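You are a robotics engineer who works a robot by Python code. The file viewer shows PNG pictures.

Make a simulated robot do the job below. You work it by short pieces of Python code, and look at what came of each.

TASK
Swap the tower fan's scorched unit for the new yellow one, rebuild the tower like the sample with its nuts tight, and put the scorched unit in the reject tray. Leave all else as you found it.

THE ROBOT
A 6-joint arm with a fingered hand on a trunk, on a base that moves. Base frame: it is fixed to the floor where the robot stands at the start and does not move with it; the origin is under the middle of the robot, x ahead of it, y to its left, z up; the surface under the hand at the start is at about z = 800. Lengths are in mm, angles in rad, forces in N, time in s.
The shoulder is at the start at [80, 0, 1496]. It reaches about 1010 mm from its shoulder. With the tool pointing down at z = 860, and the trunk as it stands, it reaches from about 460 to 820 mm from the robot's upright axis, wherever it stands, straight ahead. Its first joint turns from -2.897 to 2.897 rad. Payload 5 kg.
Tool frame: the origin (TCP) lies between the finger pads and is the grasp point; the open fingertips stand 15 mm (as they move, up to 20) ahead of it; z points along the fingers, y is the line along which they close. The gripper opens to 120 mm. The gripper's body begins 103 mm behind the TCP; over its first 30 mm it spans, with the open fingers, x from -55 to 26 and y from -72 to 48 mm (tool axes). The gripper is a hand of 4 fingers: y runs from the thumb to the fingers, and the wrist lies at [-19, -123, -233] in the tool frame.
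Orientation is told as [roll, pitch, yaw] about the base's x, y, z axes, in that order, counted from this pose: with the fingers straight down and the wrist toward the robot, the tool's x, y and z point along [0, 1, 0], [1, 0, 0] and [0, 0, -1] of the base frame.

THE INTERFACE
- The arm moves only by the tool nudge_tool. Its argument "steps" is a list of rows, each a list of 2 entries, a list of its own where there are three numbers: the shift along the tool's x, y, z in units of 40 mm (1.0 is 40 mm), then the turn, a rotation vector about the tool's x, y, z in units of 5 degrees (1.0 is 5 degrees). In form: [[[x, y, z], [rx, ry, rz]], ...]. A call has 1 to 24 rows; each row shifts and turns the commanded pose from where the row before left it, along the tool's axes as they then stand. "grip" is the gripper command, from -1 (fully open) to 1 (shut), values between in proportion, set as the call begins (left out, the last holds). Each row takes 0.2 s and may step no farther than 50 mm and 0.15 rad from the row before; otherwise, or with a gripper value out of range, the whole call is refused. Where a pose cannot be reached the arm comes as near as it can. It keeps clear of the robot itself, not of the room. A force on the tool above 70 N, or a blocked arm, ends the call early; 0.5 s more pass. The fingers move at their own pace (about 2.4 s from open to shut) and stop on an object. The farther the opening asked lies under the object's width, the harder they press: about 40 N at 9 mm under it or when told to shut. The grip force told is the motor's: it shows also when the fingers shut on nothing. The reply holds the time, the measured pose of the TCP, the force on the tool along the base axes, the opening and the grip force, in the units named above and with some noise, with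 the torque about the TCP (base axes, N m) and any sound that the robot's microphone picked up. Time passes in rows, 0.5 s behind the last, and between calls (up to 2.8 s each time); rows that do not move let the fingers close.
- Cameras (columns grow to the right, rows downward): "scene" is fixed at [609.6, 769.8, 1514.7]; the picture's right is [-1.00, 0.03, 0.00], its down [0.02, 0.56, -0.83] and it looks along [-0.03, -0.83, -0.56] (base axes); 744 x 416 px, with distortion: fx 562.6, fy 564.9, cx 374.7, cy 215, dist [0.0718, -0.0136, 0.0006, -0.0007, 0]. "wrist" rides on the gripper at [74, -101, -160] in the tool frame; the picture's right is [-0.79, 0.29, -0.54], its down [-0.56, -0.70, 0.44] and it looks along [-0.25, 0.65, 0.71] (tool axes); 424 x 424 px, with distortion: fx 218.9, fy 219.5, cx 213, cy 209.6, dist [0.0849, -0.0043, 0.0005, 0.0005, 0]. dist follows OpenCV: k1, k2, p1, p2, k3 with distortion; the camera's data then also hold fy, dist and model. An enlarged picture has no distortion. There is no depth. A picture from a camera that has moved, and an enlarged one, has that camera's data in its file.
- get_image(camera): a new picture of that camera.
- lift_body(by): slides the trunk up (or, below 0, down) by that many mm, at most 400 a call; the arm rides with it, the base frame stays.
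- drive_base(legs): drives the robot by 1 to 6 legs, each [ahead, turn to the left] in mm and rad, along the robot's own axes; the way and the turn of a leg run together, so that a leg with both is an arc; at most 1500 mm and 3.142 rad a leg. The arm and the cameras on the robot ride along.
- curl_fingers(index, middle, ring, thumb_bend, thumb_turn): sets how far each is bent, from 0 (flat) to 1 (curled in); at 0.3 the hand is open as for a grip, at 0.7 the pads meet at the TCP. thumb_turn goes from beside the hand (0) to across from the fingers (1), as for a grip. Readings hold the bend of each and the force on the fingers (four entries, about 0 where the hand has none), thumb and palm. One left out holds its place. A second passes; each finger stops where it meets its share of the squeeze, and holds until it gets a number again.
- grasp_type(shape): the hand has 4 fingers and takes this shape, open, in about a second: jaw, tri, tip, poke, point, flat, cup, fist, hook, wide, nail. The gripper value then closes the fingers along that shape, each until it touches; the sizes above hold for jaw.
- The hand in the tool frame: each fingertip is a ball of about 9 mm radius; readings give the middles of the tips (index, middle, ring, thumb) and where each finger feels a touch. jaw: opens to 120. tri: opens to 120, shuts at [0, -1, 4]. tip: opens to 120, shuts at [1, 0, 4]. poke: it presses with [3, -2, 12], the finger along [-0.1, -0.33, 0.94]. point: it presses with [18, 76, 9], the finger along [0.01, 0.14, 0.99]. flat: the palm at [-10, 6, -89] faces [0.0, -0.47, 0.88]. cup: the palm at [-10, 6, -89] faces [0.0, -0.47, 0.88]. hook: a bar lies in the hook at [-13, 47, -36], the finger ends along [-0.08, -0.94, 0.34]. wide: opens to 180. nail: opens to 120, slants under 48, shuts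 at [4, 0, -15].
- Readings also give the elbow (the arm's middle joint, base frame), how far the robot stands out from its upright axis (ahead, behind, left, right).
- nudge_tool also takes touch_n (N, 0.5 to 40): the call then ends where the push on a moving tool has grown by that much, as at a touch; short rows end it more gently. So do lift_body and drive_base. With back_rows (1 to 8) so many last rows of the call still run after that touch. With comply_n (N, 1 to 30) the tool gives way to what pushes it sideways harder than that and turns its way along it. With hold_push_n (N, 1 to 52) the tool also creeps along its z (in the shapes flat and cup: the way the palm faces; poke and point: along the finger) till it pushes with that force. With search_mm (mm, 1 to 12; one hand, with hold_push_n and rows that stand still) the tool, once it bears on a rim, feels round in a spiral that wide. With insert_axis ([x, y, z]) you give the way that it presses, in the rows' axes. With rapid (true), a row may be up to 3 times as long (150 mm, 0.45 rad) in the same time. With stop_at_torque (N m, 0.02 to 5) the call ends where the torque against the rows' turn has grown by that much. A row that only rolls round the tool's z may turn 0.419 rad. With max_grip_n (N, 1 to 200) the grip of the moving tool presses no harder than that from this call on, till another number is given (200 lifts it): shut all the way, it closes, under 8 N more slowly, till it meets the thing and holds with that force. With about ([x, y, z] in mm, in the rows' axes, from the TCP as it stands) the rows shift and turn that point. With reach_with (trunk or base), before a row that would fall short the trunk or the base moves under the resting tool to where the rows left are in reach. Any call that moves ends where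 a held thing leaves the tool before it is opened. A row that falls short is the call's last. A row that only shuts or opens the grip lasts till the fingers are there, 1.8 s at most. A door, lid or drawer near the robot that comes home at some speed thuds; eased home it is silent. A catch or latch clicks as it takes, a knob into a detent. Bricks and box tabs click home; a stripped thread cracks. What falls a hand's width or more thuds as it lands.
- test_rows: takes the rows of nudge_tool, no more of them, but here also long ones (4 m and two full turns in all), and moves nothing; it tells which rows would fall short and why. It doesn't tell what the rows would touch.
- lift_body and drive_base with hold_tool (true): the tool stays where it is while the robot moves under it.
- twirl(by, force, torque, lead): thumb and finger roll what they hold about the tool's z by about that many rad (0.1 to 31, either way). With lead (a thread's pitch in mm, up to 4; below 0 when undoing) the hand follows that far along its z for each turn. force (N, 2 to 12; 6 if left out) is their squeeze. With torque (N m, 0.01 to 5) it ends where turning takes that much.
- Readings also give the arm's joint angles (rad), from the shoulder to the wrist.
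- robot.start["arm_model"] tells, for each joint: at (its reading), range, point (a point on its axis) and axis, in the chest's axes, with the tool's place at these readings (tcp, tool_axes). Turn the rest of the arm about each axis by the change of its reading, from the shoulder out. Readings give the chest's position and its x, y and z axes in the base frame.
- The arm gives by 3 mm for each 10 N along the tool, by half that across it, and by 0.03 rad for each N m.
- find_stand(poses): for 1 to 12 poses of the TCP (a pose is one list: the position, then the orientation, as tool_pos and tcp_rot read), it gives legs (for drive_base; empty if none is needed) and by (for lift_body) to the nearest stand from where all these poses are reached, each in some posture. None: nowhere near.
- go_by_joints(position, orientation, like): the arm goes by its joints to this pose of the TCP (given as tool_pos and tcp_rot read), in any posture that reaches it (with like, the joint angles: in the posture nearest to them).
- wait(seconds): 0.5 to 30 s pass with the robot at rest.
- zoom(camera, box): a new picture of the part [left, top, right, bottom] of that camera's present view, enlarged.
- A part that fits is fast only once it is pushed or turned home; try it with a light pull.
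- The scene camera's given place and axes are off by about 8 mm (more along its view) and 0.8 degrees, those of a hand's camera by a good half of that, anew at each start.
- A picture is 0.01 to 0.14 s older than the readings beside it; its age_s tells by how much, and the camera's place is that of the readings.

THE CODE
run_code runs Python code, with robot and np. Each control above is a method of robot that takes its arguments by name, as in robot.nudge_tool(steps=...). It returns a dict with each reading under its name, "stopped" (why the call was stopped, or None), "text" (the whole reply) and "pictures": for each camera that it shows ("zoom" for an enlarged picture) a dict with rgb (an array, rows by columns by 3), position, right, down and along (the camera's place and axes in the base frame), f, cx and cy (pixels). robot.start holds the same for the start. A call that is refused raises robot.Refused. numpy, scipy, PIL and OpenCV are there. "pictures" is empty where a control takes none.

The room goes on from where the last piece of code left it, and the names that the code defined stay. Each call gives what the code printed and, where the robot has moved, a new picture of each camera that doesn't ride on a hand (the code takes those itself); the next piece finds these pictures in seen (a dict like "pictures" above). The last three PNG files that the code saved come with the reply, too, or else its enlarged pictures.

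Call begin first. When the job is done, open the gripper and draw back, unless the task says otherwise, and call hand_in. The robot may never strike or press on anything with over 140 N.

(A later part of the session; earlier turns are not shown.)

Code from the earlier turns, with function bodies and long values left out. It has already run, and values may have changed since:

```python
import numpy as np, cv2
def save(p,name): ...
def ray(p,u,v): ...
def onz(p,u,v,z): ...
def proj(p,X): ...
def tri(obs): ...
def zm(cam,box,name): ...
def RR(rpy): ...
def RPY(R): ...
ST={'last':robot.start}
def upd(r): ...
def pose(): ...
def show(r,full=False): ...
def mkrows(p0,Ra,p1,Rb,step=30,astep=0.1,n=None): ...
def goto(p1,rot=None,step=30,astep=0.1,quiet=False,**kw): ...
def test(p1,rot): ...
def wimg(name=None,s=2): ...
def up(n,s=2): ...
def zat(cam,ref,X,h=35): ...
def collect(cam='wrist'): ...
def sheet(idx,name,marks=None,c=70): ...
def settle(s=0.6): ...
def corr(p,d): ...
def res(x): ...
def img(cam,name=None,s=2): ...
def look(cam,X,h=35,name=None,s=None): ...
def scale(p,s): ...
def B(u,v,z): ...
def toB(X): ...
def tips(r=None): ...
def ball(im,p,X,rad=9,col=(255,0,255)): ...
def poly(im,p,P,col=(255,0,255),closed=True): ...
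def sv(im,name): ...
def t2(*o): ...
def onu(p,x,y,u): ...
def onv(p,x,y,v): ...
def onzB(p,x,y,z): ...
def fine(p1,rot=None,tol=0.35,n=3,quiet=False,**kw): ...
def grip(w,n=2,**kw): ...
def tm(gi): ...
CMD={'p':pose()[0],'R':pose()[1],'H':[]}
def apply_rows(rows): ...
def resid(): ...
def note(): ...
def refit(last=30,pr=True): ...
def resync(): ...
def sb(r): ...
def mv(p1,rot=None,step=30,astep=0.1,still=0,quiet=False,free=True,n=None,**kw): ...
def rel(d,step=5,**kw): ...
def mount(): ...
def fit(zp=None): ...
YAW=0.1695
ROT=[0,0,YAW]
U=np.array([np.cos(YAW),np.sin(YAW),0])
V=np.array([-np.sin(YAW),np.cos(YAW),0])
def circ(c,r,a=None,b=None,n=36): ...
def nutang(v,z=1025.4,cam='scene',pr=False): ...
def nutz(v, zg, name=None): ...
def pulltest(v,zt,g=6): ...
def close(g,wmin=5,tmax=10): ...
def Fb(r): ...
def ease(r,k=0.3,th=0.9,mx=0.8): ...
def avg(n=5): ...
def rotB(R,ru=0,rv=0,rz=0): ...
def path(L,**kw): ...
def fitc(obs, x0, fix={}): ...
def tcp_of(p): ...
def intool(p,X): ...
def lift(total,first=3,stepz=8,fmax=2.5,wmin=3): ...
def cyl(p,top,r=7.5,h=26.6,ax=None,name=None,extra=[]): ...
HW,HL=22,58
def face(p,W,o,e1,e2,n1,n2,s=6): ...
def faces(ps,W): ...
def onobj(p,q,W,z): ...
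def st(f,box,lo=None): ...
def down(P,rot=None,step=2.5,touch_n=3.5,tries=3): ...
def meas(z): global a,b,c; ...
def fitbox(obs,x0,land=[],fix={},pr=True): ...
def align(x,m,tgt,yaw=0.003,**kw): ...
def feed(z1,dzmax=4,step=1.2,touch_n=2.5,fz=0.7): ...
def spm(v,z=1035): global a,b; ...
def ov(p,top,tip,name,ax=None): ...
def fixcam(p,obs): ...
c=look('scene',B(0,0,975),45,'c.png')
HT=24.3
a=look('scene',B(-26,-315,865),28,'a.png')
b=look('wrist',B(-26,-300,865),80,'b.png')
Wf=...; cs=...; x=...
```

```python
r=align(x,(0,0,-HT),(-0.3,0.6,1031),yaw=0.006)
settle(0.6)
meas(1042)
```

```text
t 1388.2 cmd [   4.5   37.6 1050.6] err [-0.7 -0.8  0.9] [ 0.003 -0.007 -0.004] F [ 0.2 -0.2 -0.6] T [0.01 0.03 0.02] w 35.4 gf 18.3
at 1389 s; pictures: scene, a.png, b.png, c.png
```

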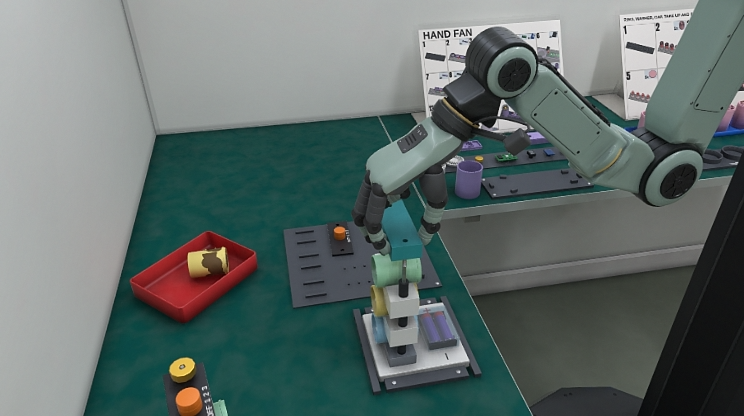

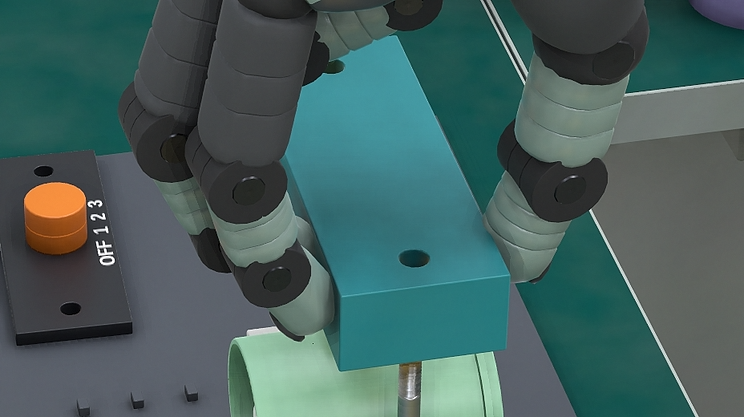

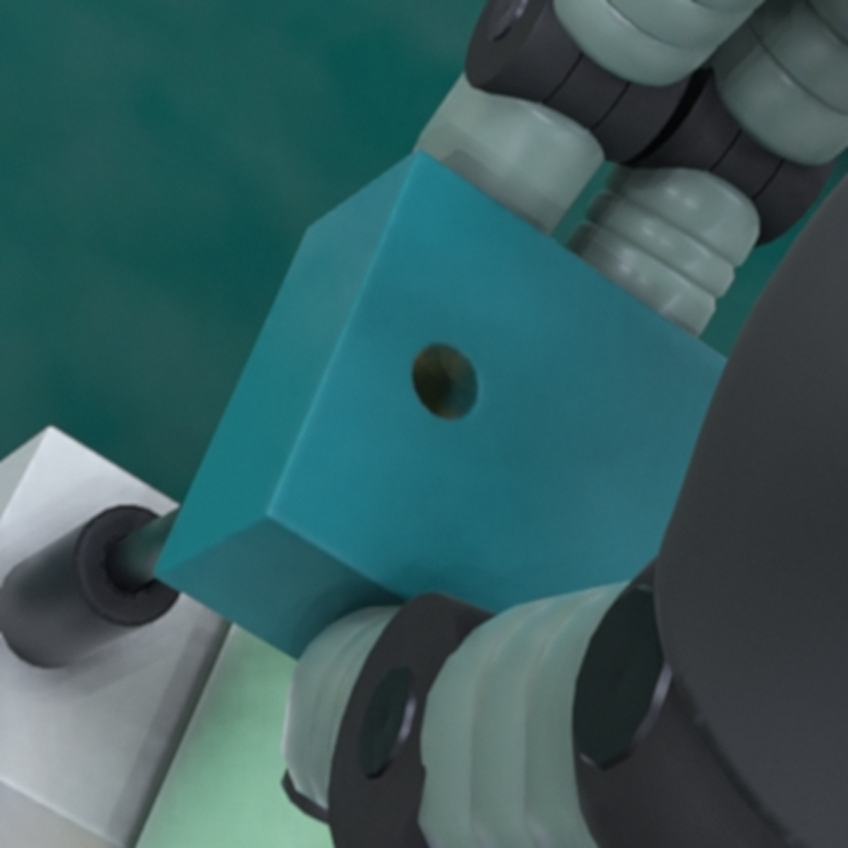

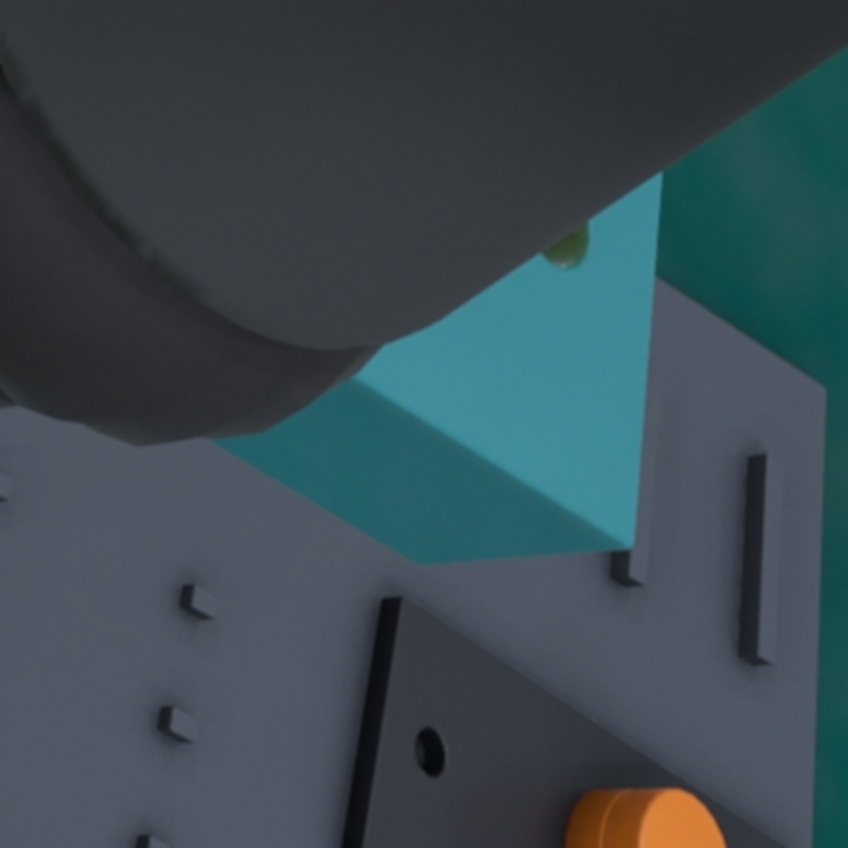

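```python
x,Wf,cs=fitbox([(a,(0,46,0),(414,258.5)),(a,(-HW,HL,0),(510,275.5)),(a,(HW,HL,0),(340,296)),(a,(-HW,HL,-HT),(506,349)),(a,(HW,HL,-HT),(339,371)),(a,(-HW,-HL,0),(396,35)),
 (b,(0,46,0),(445,381)),(b,(-HW,HL,0),(270,513)),(b,(HW,HL,0),(420,150)),(b,(-HW,HL,-HT),(154,572)),(b,(HW,HL,-HT),(309,227)),(c,(-HW,-HL,0),(634,547)),(c,(-HW,-HL,-HT),(420,565))],[0,0,1056],land=[(b,B(21.3,57.3,955.8),(51,425))])
hl,hr=Wf((0,46,-HT)),Wf((0,-46,-HT)); print('bottom holes',hl.round(1),hr.round(1))
el=np.array([-0.4,46.6])-hl[:2]; er=np.array([0.0,-45.6])-hr[:2]; print(el,er)
if max(np.linalg.norm(el),np.linalg.norm(er))<1.0:
    d=(el+er)/2
    r=rel([d[0],d[1],-1],step=1,still=2,free=False)
    r=feed(1020,dzmax=4,step=1.2,touch_n=2.5,fz=0.7)
    a=look('scene',B(0,5,CMD['p'][2]-10),38,'a.png'); b=look('wrist',CMD['p']-[0,0,10],80,'b.png')
```

```text
pose [  -0.48   -0.06 1055.17] [ 0.001  -0.0032  0.0023] sd [0.17 0.22 0.27] [0.0022 0.0037 0.0017]
 res [0, -1, 1, -1, 0, 0, 0, 2, -1, 2, 1, -1, 2, 0, -1, 0, 1, -2, -1, 2, 0, 1, 1, 0, -1, 0, 0, 0]
bottom holes [  -0.5   46.  1030.9] [  -0.3  -46.  1030.8]
[0.1090451 0.6389509] [0.3007672  0.43866561]
t 1389.7 cmd [   4.7   38.1 1049.6] err [-0.8 -1.  -0.1] [ 0.003 -0.008 -0.004] F [ 0.   0.1 -0.7] T [ 0.03 -0.02 -0.02] w 35.4 gf 17.7 
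t 1391.1 cmd [   4.7   38.1 1045.6] err [-0.5  0.5  1.4] [ 0.003 -0.007 -0.002] F [-0.3 -0.  -0.4] T [ 0.04 -0.03 -0.02] w 35.1 gf 18.9 
t 1392.6 cmd [   4.7   38.1 1041.6] err [ 1.2 -0.9 -1.5] [ 0.003 -0.007 -0.004] F [-0.5  0.1 -0.7] T [ 0.01 -0.01  0.01] w 35.1 gf 17.8 
t 1394.1 cmd [   4.7   38.1 1037.6] err [-0.1 -0.4 -0. ] [ 0.003 -0.007 -0.002] F [ 0.1  0.6 -0.5] T [ 0.04  0.   -0.01] w 35.7 gf 17.7 
t 1395.5 cmd [   4.7   38.1 1033.6] err [-0.1 -0.6  0.2] [ 0.003 -0.007 -0.002] F [ 0.2  0.1 -0.7] T [0.02 0.02 0.  ] w 35.7 gf 18.2 
t 1397.2 cmd [   4.7   38.1 1031.7] err [-0.4 -0.1  0. ] [ 0.003 -0.007 -0.002] F [-0.3  0.2  2.5] T [0.02 0.02 0.04] w 35.6 gf 17.2 STOP stopped in row 6: the force on the tool changed by as much as was asked; the commanded pose now lies on the row's line, as far along as the tool got
HALT
at 1397 s; pictures: scene, a.png, b.png
```

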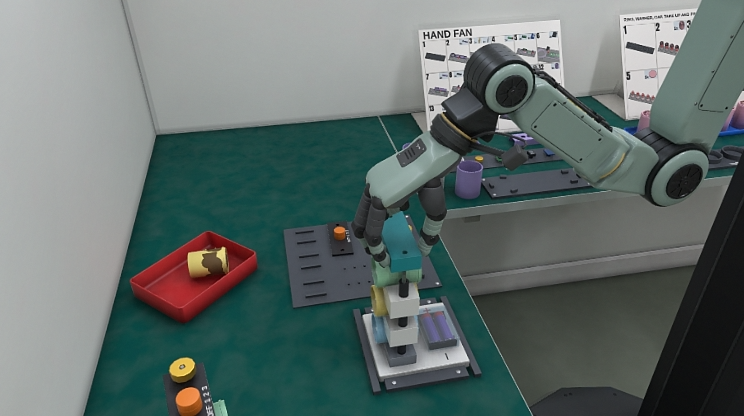

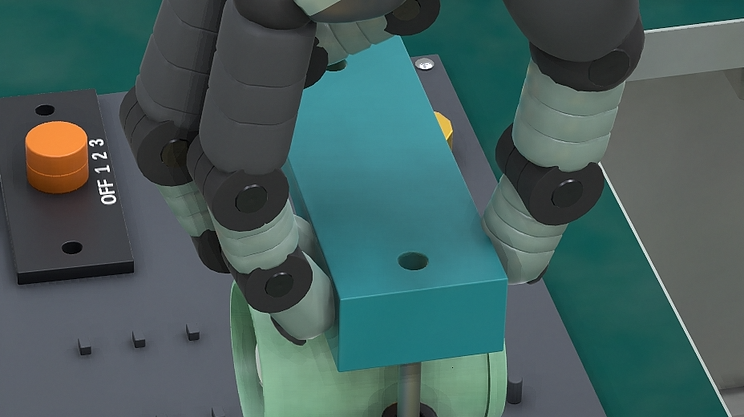

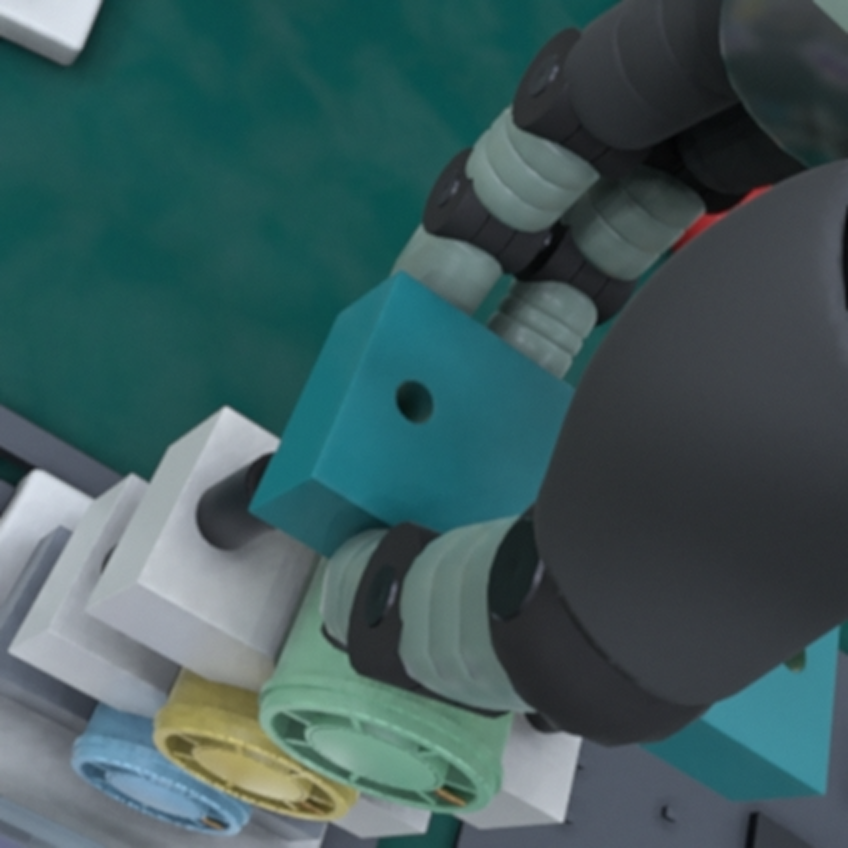

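```python
print(avg(3))
x,Wf,cs=fitbox([(a,(0,46,0),(412.5,261)),(a,(-HW,HL,0),(506,279)),(a,(HW,HL,0),(339,298)),(a,(-HW,HL,-HT),(503,351)),(a,(HW,HL,-HT),(338,372)),(a,(-HW,-HL,0),(401,35)),
 (b,(0,46,0),(414,401)),(b,(-HW,HL,0),(314,476)),(b,(HW,HL,0),(401,271)),(b,(-HW,HL,-HT),(249,510)),(b,(HW,HL,-HT),(339,315)),(b,(-HW,-HL,0),(826,792)),(b,(-HW,-HL,-HT),(731,801))],[0,0,1036],land=[(b,B(21.3,57.3,955.8),(225,406)),(b,B(-22.6,57.2,955.8),(132,585))])
hl,hr=Wf((0,46,-8)),Wf((0,-46,-8)); print('mid holes',hl.round(1),hr.round(1))
print('rodL scene',onv(cs[0],409,385,46.6))
```

```text
(array([-0.01,  0.17,  0.71]), array([0.   , 0.   , 0.013]))
pose [  -0.13    0.54 1035.57] [ 0.0028 -0.0076 -0.005 ] sd [0.18 0.26 0.31] [0.0027 0.0049 0.002 ]
 res [0, -1, 2, -1, 0, 1, 0, 1, -1, 1, -2, -2, 1, 0, -1, 0, 1, -2, -1, 1, -1, 0, -1, 2, -1, 1, -1, 1, 3, -1]
mid holes [   0.2   46.6 1027.7] [  -0.3  -45.4 1027.4]
rodL scene [ -0.2  46.6 994.1]
at 1399 s; pictures: scene
```

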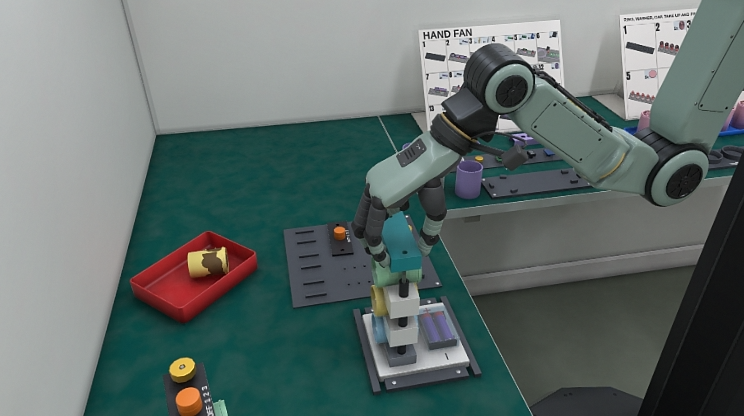

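```python
r=rel([0,0,1.5],still=1,free=False)
r=mv(CMD['p']-0.7*U-0.6*V,rotB(CMD['R'],rz=0.007),still=3,free=False)
r=feed(1027,dzmax=3,step=1.0,touch_n=2.5,fz=0.5)
if CMD['p'][2]<1027.1: r=feed(1008,dzmax=6,step=1.5,touch_n=3,fz=0.8)
print(r['finger forces'],r.get('touch'))
a=look('scene',B(0,5,CMD['p'][2]-10),38,'a.png'); b=look('wrist',CMD['p']-[0,0,10],80,'b.png')
```

```text
t 1399.4 cmd [   4.7   38.1 1033.2] err [-0.1 -0.5 -1.7] [ 0.003 -0.007 -0.002] F [ 0.5 -0.3 -0.7] T [0.01 0.01 0.01] w 35.6 gf 17.8 
t 1400.3 cmd [   4.    37.5 1033.2] err [-0.5 -2.   0.1] [ 0.003 -0.006 -0.001] F [-0.2  0.2 -0.7] T [-0.   -0.01  0.  ] w 35.6 gf 18.1 
t 1401.6 cmd [   4.    37.5 1030.2] err [ 1.9 -1.2 -1.4] [ 0.003 -0.006 -0.001] F [ 0.2 -0.4 -0.4] T [ 0.01 -0.   -0.01] w 36.0 gf 17.9 
t 1402.8 cmd [   4.    37.5 1027.2] err [-0.1 -1.8 -1.1] [ 0.003 -0.006 -0.001] F [ 0.3 -0.2 -0.2] T [ 0.05 -0.05 -0.04] w 36.0 gf 18.2 
t 1403.6 cmd [   4.    37.5 1027. ] err [-0.3 -1.7 -0.8] [ 0.003 -0.006 -0.001] F [-0.1 -0.3 -0.2] T [ 0.03  0.01 -0.04] w 36.0 gf 18.0 
t 1405.0 cmd [   4.    37.5 1021. ] err [-0.6  0.1 -0.6] [ 0.003 -0.006 -0.003] F [ 0.  -0.3 -0.5] T [ 0.01  0.03 -0.02] w 36.0 gf 18.0 
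t 1406.4 cmd [   4.    37.5 1015. ] err [ 0.7 -0.8 -0.7] [ 0.003 -0.006 -0.003] F [ 0.4 -0.2 -0.2] T [ 0.02 -0.01  0.03] w 36.0 gf 18.3 
t 1407.8 cmd [   4.    37.5 1009. ] err [ 0.4 -0.1 -0.6] [ 0.003 -0.006 -0.003] F [ 0.3 -0.  -0.3] T [0.07 0.03 0.01] w 36.0 gf 18.2 
t 1408.6 cmd [   4.    37.5 1008. ] err [ 0.4 -0.1  0.1] [ 0.003 -0.006 -0.001] F [-0.1 -0.5 -0.6] T [ 0.02  0.01 -0.02] w 36.3 gf 17.8 
[7.5, 10.8, 0.1, 0.0, 18.7, 0.1] [[10.3, 19.7, 3.2], [-11.0, 19.7, 4.1], None, [-0.2, -24.3, 4.2]]
at 1409 s; pictures: scene, a.png, b.png
```

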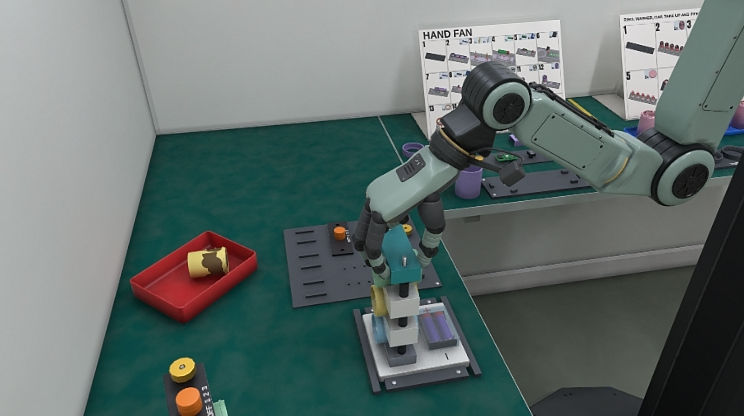

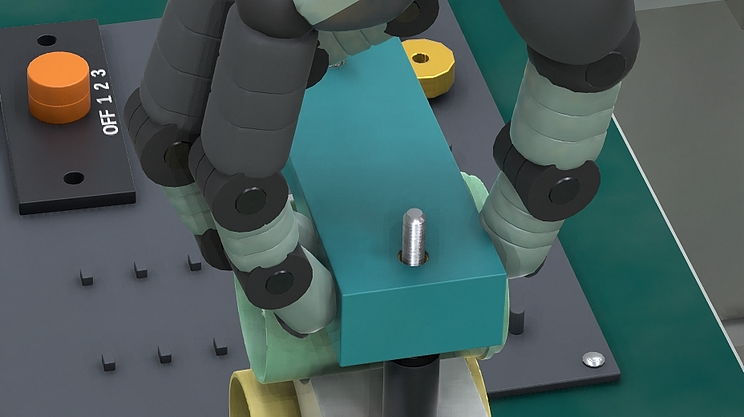

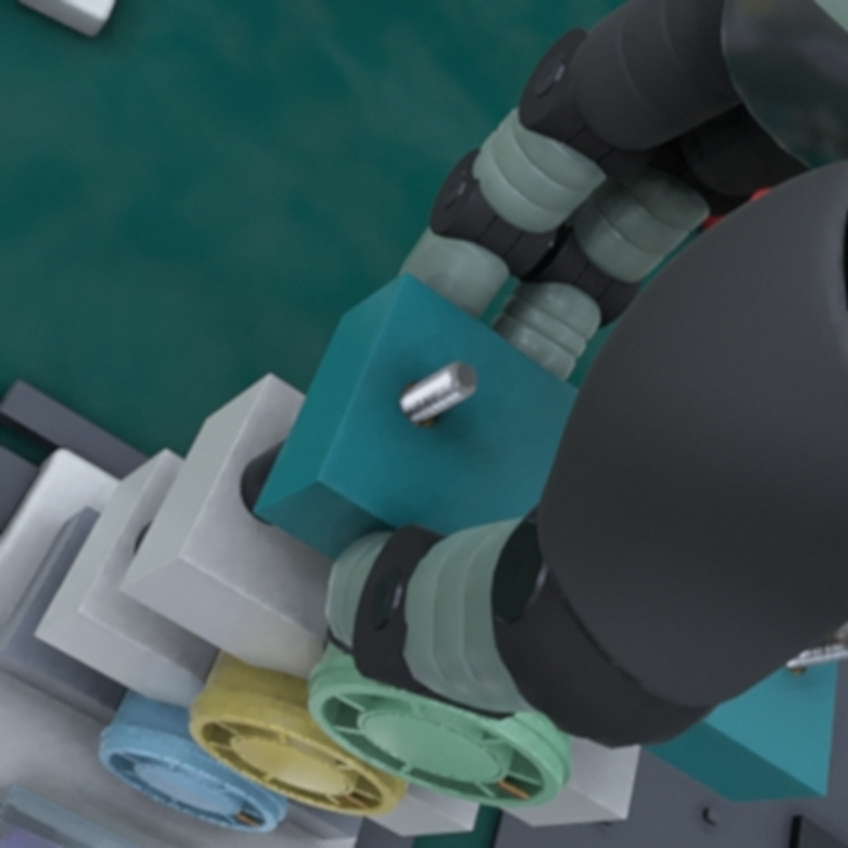

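```python
r=feed(999.5,dzmax=1.7,step=0.85,touch_n=2.5,fz=0.5)
print(avg(2)); r=ST['last']; print(r['finger forces'],r.get('touch'))
a=look('scene',B(0,15,990),32,'a.png'); b=look('wrist',CMD['p']-[0,0,10],80,'b.png')
```

```text
t 1409.8 cmd [   4.    37.5 1006.3] err [ 1.1 -1.3 -1. ] [ 0.003 -0.006 -0.003] F [-0.8  0.8 -0.8] T [ 0.04  0.03 -0.07] w 36.3 gf 17.8 
t 1411.0 cmd [   4.    37.5 1004.6] err [ 0.6  0.4 -0.6] [ 0.003 -0.006 -0.003] F [-0.6 -0.1 -0.4] T [ 0.02  0.03 -0.03] w 36.3 gf 17.7 
t 1412.2 cmd [   4.    37.5 1002.9] err [-0.7 -1.5 -0.8] [ 0.003 -0.006 -0.003] F [ 0.4 -0.  -0.3] T [0.03 0.05 0.04] w 36.3 gf 18.2 
t 1413.8 cmd [   4.    37.5 1001.4] err [-0.2 -0.3  0. ] [ 0.003 -0.006 -0.003] F [-0.6 -0.7  1.8] T [0.03 0.   0.02] w 36.4 gf 19.1 STOP stopped in row 5: the force on the tool changed by as much as was asked; the commanded pose now lies on the row's line, as far along as the tool got
HALT
(array([-0.34, -0.05,  0.88]), array([ 0.001,  0.005, -0.025]))
[7.6, 10.6, 0.1, 0.0, 18.3, 0.1] [[11.4, 20.0, 5.5], [-10.7, 20.3, 4.1], None, [-0.3, -24.3, 4.7]]
at 1415 s; pictures: scene, a.png, b.png
```

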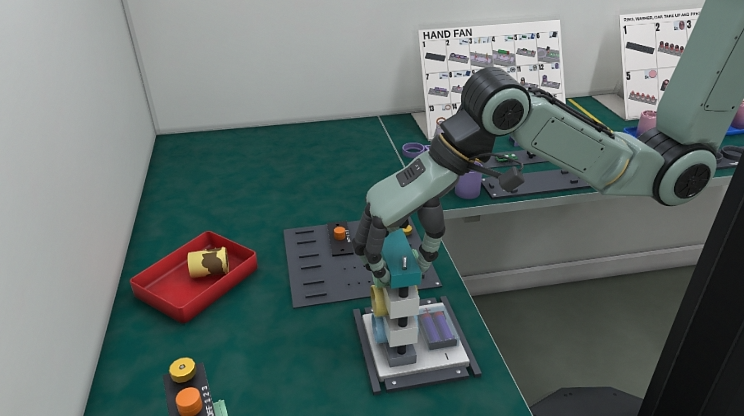

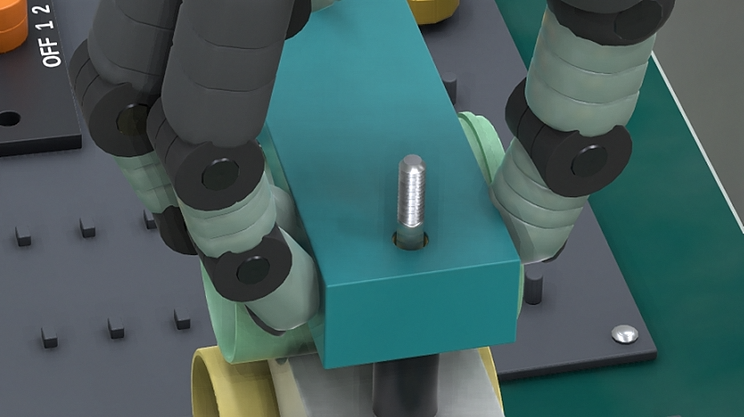

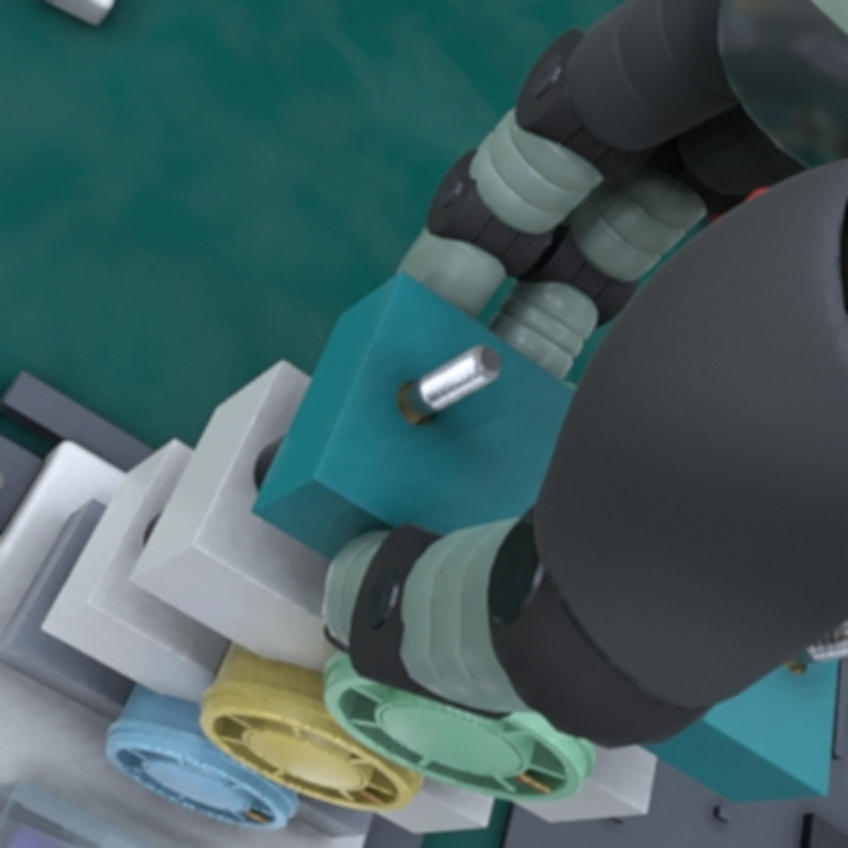

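```python
r=grip(50,n=4); print(r['finger forces'],r.get('touch'))
r=rel([0,0,25],step=3,still=1,touch_n=3.5)
assert not r['stopped']
r=mv(B(4,37.5,1080),ROT,step=10,still=1)
r=mv(B(10,-50,1085),ROT,step=20,still=2)
a=look('scene',B(0,0,975),42,'a.png'); b=look('wrist',B(-15,0,975),70,'b.png')
```

```text
t 1416.8 cmd [   4.    37.5 1001.4] err [-0.1 -0.4 -0.2] [ 0.003 -0.006 -0.001] F [ 0.1 -0.   0.3] T [-0.02  0.    0.04] w 49.8 gf 0.0 
[0.0, 0.0, 0.0, 0.0, 0.0, 0.0] None
t 1419.0 cmd [   4.    37.5 1026.4] err [ 1.1  0.4 -0.5] [ 0.003 -0.008 -0.001] F [ 0.2  0.1 -0.3] T [-0.01 -0.03  0.02] w 49.8 gf 0.2 
t 1420.6 cmd [   4.    37.5 1080. ] err [-2.8 -1.2  0.7] [ 0.002 -0.005  0.003] F [-0.3 -0.4 -1.3] T [0.02 0.02 0.02] w 49.8 gf 0.1 
t 1422.2 cmd [  10.  -50. 1085.] err [-0.8  0.1  0.9] [ 0.001 -0.003  0.005] F [-0.3 -0.  -0.1] T [-0.01 -0.02 -0.03] w 49.8 gf 0.1
at 1422 s; pictures: scene, a.png, b.png
```

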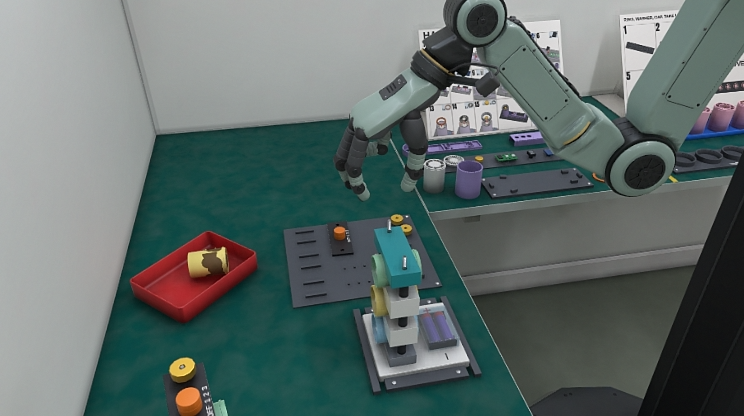

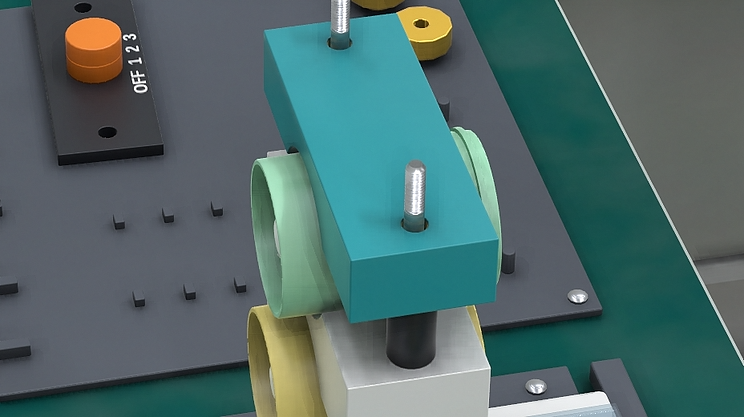

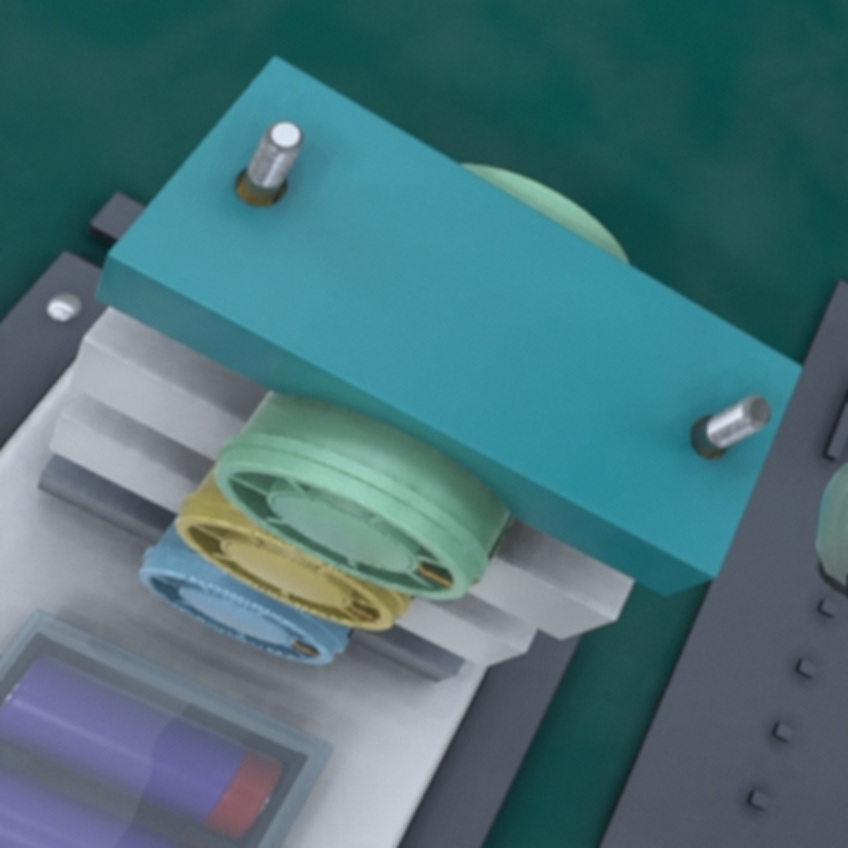

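```python
x,Wf,cs=fitbox([(a,(0,46,0),(414.5,225)),(a,(0,-46,0),(340,43)),(a,(-HW,HL,0),(498,240)),(a,(HW,HL,0),(350,260)),(a,(-HW,HL,-HT),(495,301)),(a,(HW,HL,-HT),(350,323)),(a,(-HW,-HL,0),(396,13)),(a,(HW,-HL,0),(264,30)),
 (b,(0,46,0),(261,187)),(b,(0,-46,0),(711,438)),(b,(-HW,HL,0),(109,255)),(b,(HW,HL,0),(275,55)),(b,(-HW,-HL,0),(714,578)),(b,(HW,-HL,0),(803,368)),(b,(-HW,-HL,-HT),(666,596))],[0,0,1005])
print('rod tips',t2((cs[0],415.5,164),(cs[1],286,134)), onzB(cs[1],757,411,1028.1))
print('green rear',fitc([(a,[(254,162),(252,220),(272,310),(281,260),(268,180)])],(33,0,968,24.3),{1:0,2:968.5,3:24.3}))
print('yellow rear',fitc([(a,[(251,310),(248,360),(257,410),(266,345),(277,410)])],(33,0,909,24.3),{1:0,2:909.5,3:24.3}))
upd(robot.grasp_type(shape='tip')); grip(38,n=4,max_grip_n=8)
RP=[0,0,YAW-0.04]
r=path([((30,-200,1080),35),((45,-310,950),35),((48,-316,920),20),((43,-311,900),20),((45.5,-313.5,875),10)],rot=RP)
refit(4)
a=look('scene',B(44,-313,820),25,'a.png'); b=look('wrist',B(44,-305,815),70,'b.png')
```

```text
pose [  -0.44   -0.56 1005.38] [-0.0009 -0.0023  0.0121] sd [0.27 0.69 0.57] [0.0027 0.0055 0.0017]
 res [0, -2, -1, 0, 1, -1, 1, 0, 0, 2, -1, 2, 1, 0, -1, 0, 1, -1, -1, 0, -1, 0, 1, 0, 1, 1, 0, -1, -1, 1]
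rod tips (array([  -0.6,   45.9, 1027.5]), [array([0.1, 0. ]), array([ 0.1, -0. ])]) [  -0.6  -45.9 1028.1]
green rear (array([ 33.3,   0. , 968.5,  24.3]), np.float64(0.8))
yellow rear (array([ 34.8,   0. , 909.5,  24.3]), np.float64(0.8))
t 1426.1 cmd [  10.  -50. 1085.] err [-0.7  0.1  0.8] [ 0.001 -0.005  0.002] F [-0.   0.1  0.1] T [-0.03 -0.04  0.01] w 37.8 gf 0.1 
t 1427.7 cmd [  30. -200. 1080.] err [ 1.   0.4 -0.2] [ 0.008 -0.006  0.004] F [-0.6  0.4  1. ] T [-0.03  0.02 -0.01] w 37.8 gf 0.0 
t 1429.3 cmd [  45. -310.  950.] err [ 2.   1.8 -1. ] [ 0.007 -0.007  0.004] F [-0.1  0.   0. ] T [ 0.03 -0.02 -0.03] w 37.8 gf 0.0 
t 1430.3 cmd [  48. -316.  920.] err [ 2.6  1.4 -0.1] [ 0.007 -0.007  0.004] F [-0.6  0.3  0.4] T [ 0.01 -0.01 -0.02] w 37.8 gf 0.0 
t 1431.1 cmd [  43. -311.  900.] err [ 2.3  0.8 -0.6] [ 0.007 -0.007  0.004] F [ 0.1  0.3 -0.3] T [-0.01  0.01  0.03] w 37.8 gf 0.1 
t 1432.1 cmd [  45.5 -313.5  875. ] err [ 1.9  0.6 -0.9] [ 0.007 -0.007  0.004] F [ 0.4 -0.3  0.4] T [ 0.02  0.01 -0.02] w 37.8 gf 0.0 
refit 4 [ 1.9638  1.511  -0.65    0.0066 -0.0071  0.0035] rms [0.299  0.6757 0.3512 0.     0.     0.    ]
at 1432 s; pictures: scene, a.png, b.png
```

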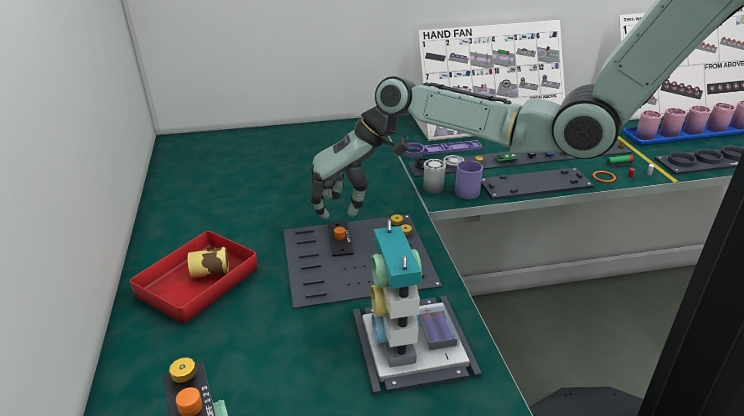

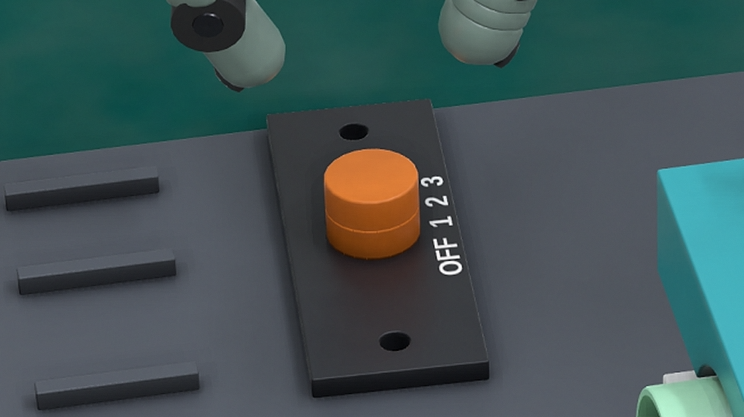

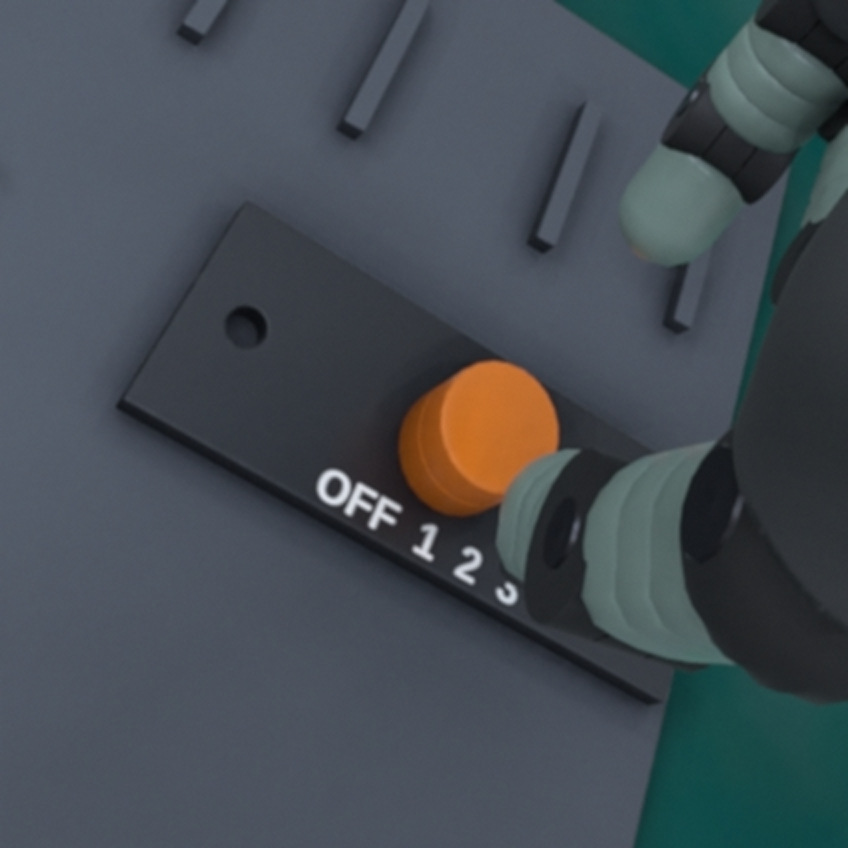

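```python
HP=5.3
x,Wf,cs=fitbox([(a,(0,46,0),(395,341)),(a,(0,-46,0),(353.5,131.5)),(a,(-HW,HL,0),(488,361)),(a,(HW,HL,0),(311,379)),(a,(-HW,-HL,0),(430,99)),(a,(HW,-HL,0),(266,115)),
 (b,(0,46,0),(246,327)),(b,(-HW,HL,0),(123,398)),(b,(HW,HL,0),(249,202)),(b,(-HW,-HL,0),(663,701))],[44,-313,810],fix={2:809.9,3:0,4:0})
print('knob',t2((cs[0],371.5,176),(cs[1],499,428)),'tcp',toB(tcp_of(cs[1])[0]).round(1),toB(CMD['p']).round(1))
```

```text
pose [  43.74 -315.63  810.  ] [-0.0001  0.     -0.0398] sd [0.22 0.4  0.19] [0.0009 0.001  0.0017]
 res [-1, 0, 0, 1, 0, 0, 0, 0, 0, 0, 0, 0, 1, 0, 0, 1, -1, -1, 0, 1]
knob (array([  43.5, -315.5,  828.1]), [array([0.1, 0.1]), array([ 0.1, -0.1])]) tcp [  45.6 -314.   874.7] [  48.  -312.1  874.3]
at 1432 s; pictures: none, as the robot has not moved
```

```python
r=mv(B(46,-315,850),RP,step=6,still=1)
r=down((46,-315,828.3),RP,step=2,touch_n=3)
r=settle(); sb(r); print(r['fingertips'],r.get('touch'))
a=look('scene',B(44,-315,822),20,'a.png'); b=look('wrist',B(44,-315,822),50,'b.png')
```

```text
t 1433.5 cmd [  46. -315.  850.] err [-1.2 -0.9  0.6] [-0.003 -0.003 -0.005] F [-0.4  0.1  0. ] T [ 0.02 -0.01  0.  ] w 37.8 gf 0.0 
t 1436.1 cmd [  46.  -315.   828.3] err [-1.  -0.5 -0.4] [-0.005 -0.004 -0.005] F [ 0.2 -0.8 -0.2] T [-0.01  0.   -0.02] w 37.8 gf 0.0 
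t 1436.7 cmd [  46.  -315.   828.3] err [-1.  -0.5 -0.4] [-0.005 -0.004 -0.005] F [-0.4  0.   0. ] T [0.   0.02 0.02] w 37.8 gf 0.0 
[[0.2, 28.8, 4.4], [-12.0, -5.9, -56.6], [-32.4, -7.8, -64.4], [-0.5, -30.1, 3.9]] None
at 1437 s; pictures: scene, a.png, b.png
```

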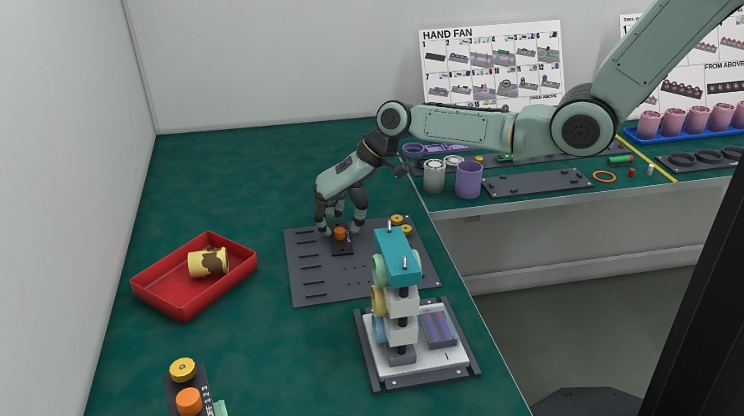

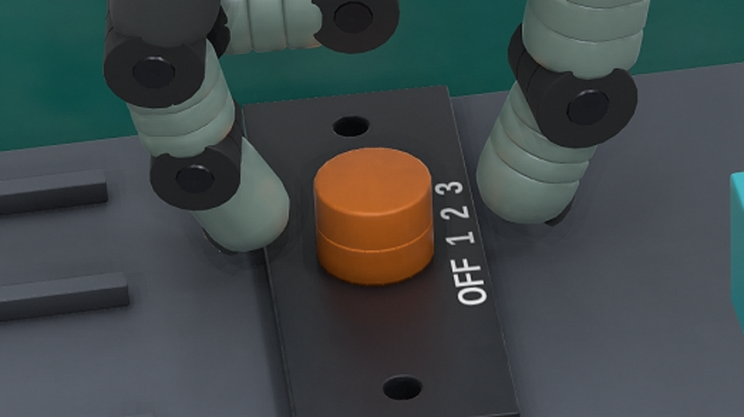

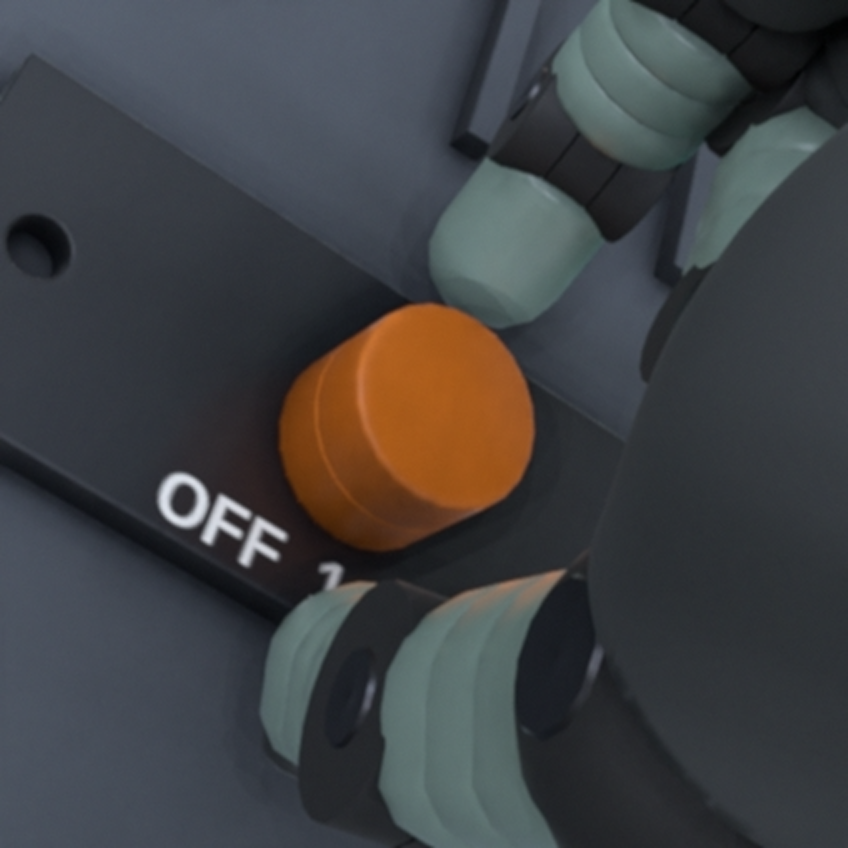

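```python
X,e=tri([(a,373,181),(b,447,406)]); print(toB(X).round(1),e,intool(b,X-[0,0,4]))
X=onz(b,447,406,828.2); q=intool(b,X-[0,0,4]); print(q)
d=CMD['R']@np.array([q[0]-0.0,q[1]+1.3,0]); d[2]=0; print(d@U,d@V)
if np.linalg.norm(d)>0.5: mv(CMD['p']+d,still=2,free=False)
r=close(8)
assert r['width']>10
r=rel([0,0,6],step=1.5,still=2,free=False)
r=mv(CMD['p']+[0,0,25],step=4,still=2)
print(r['finger forces'],r.get('touch'))
a=look('scene',B(44,-315,845),25,'a.png'); b=look('wrist',B(44,-310,845),75,'b.png')
```

```text
[  43.6 -313.3  829.8] [array([0.5, 0.6]), array([ 1.2, -0.6])] [2.1 0.9 2.7]
[1.5 1.8 4.3]
3.157504331928983 1.3748332240129029
t 1437.4 cmd [  49.2 -313.6  828.3] err [-2.1 -0.1 -0.8] [-0.005 -0.004 -0.005] F [ 0.4 -0.3  0.4] T [-0.01  0.01  0.  ] w 37.8 gf 0.0 
t 1439.8 cmd [  49.2 -313.6  828.3] err [-2.1 -0.2 -1. ] [-0.005 -0.004 -0.005] F [ 0.  -0.1  0.2] T [-0.01  0.   -0.05] w 19.4 gf 8.2 
 ff [6.8, 0.0, 0.1, 0.1, 7.0, 0.1] tips [[0.8, 18.0, 4.6], [-11.1, -3.8, -67.7], [-33.4, -5.8, -76.4], [0.1, -21.3, 3.0]] touch [[1.8, 10.7, 5.2], None, None, [0.6, -12.1, 3.9]]
t 1441.2 cmd [  49.2 -313.6  834.3] err [-1.2 -2.1 -0.7] [-0.005 -0.004 -0.005] F [-0.3 -0.4 -0.4] T [ 0.01 -0.02  0.01] w 19.4 gf 8.4 
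t 1443.1 cmd [  49.2 -313.6  859.3] err [-2.9 -1.5 -3. ] [-0.005 -0.004 -0.005] F [ 0.5 -0.   0.2] T [-0.01  0.01  0.01] w 19.4 gf 7.7 
[6.9, 0.1, 0.0, 0.0, 6.7, 0.0] [[1.8, 11.0, 4.9], None, None, [0.4, -13.6, 3.1]]
at 1443 s; pictures: scene, a.png, b.png
```

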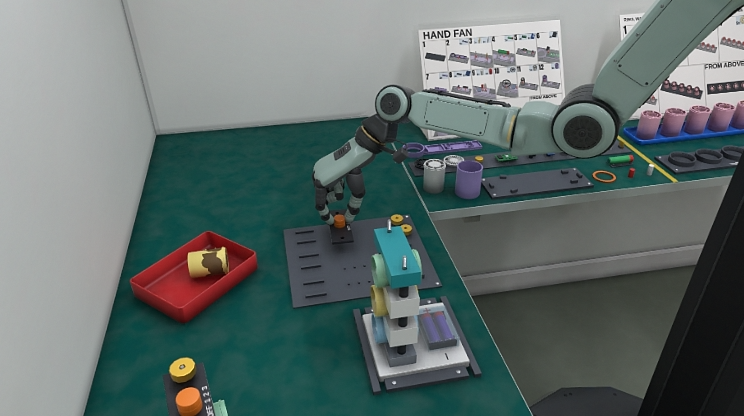

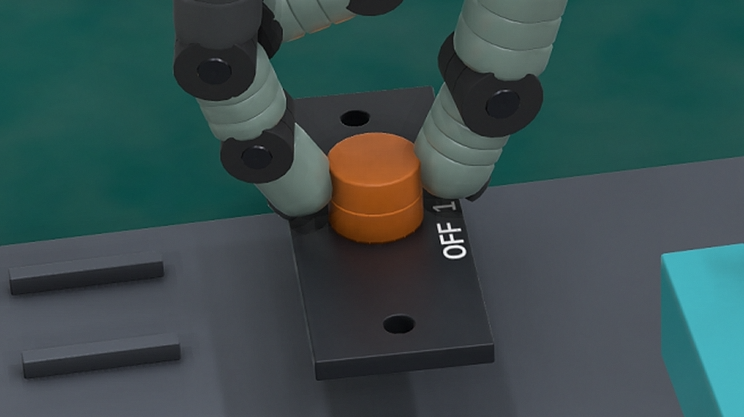

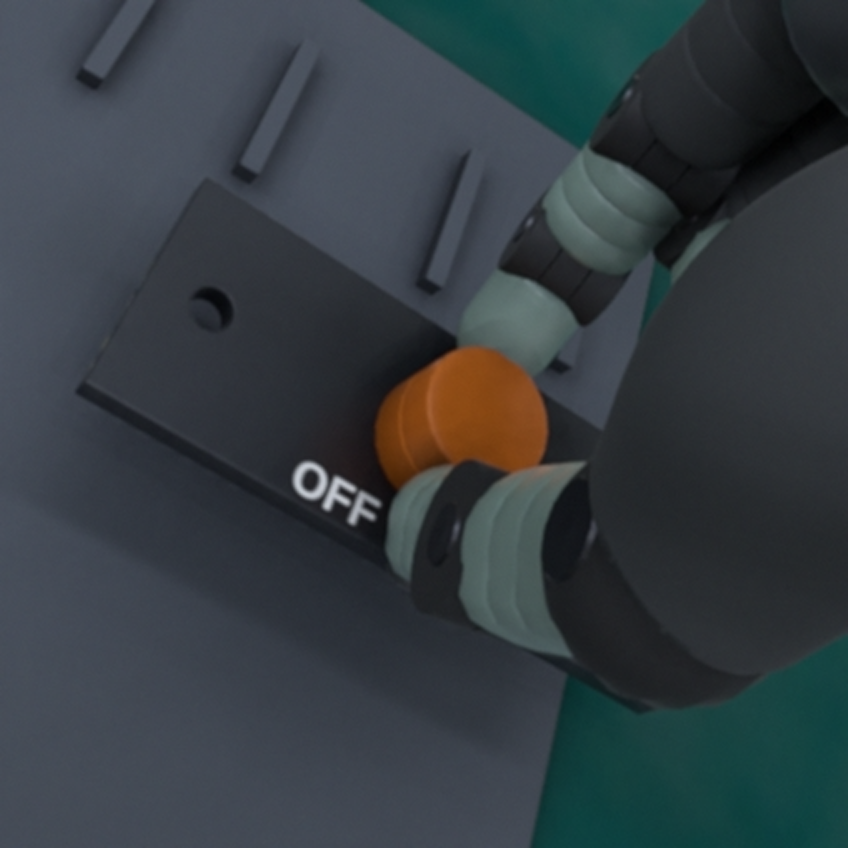

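```python
r=path([((49,-313.6,930),10),((35,-230,1080),14),((5,-60,1085),14),((3,1,1085),10),((4,2,1075),4),((3,1,1066),4)],rot=ROT); refit(3)
r=mv(B(3,1,1059),ROT,step=3,still=2,touch_n=3)
print(r['finger forces'],r.get('touch'))
def measp(z):
    global a,b,c
    a=look('scene',B(0,5,z),34,'a.png'); b=look('wrist',B(0,42,z),45,'b.png'); c=look('wrist',B(-15,-48,z),35,'c.png')
measp(1036)
```

```text
t 1445.1 cmd [  49.  -313.6  930. ] err [-0.3 -1.7 -0.6] [-0.004 -0.001 -0.002] F [-0.4 -0.1  0.1] T [-0.05 -0.01  0.02] w 19.4 gf 8.7 
t 1448.3 cmd [  35. -230. 1080.] err [-1.6 -1.6 -3.4] [-0.004 -0.001 -0.002] F [ 0.3  0.  -0.4] T [ 0.03 -0.02 -0.02] w 19.4 gf 7.6 
t 1451.3 cmd [   5.  -60. 1085.] err [-1.7  0.3 -1.1] [-0.006 -0.001 -0.001] F [ 1.   0.7 -0.2] T [0.01 0.01 0.  ] w 19.4 gf 8.4 
t 1453.4 cmd [   3.    1. 1085.] err [ 1.1 -1.5 -1.2] [-0.006 -0.001 -0.003] F [-0.1 -0.2  0. ] T [ 0.01  0.01 -0.01] w 19.4 gf 8.2 
t 1454.4 cmd [   4.    2. 1075.] err [-1.  -2.3 -2.6] [-0.006  0.001 -0.003] F [ 0.1 -0.4 -0.7] T [ 0.03 -0.04  0.  ] w 19.4 gf 8.1 
t 1455.3 cmd [   3.    1. 1066.] err [-0.8  0.6 -0.2] [-0.006  0.001 -0.003] F [-0.2  0.  -0.4] T [ 0.01 -0.01  0.06] w 19.7 gf 8.2 
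refit 3 [-0.0605 -1.1061 -1.3333 -0.006   0.0005 -0.0035] rms [0.9746 1.2424 0.9811 0.0002 0.0009 0.    ]
t 1456.3 cmd [   3.    1. 1059.] err [-0.2  1.1 -0.5] [ 0.003 -0.002 -0.   ] F [-0.4  0.2 -0.4] T [ 0.02 -0.01 -0.01] w 20.5 gf 7.9 
[7.3, 0.0, 0.1, 0.0, 7.3, 0.0] [[2.5, 11.0, 4.7], None, None, [1.8, -12.9, 3.4]]
at 1456 s; pictures: scene, a.png, b.png, c.png
```

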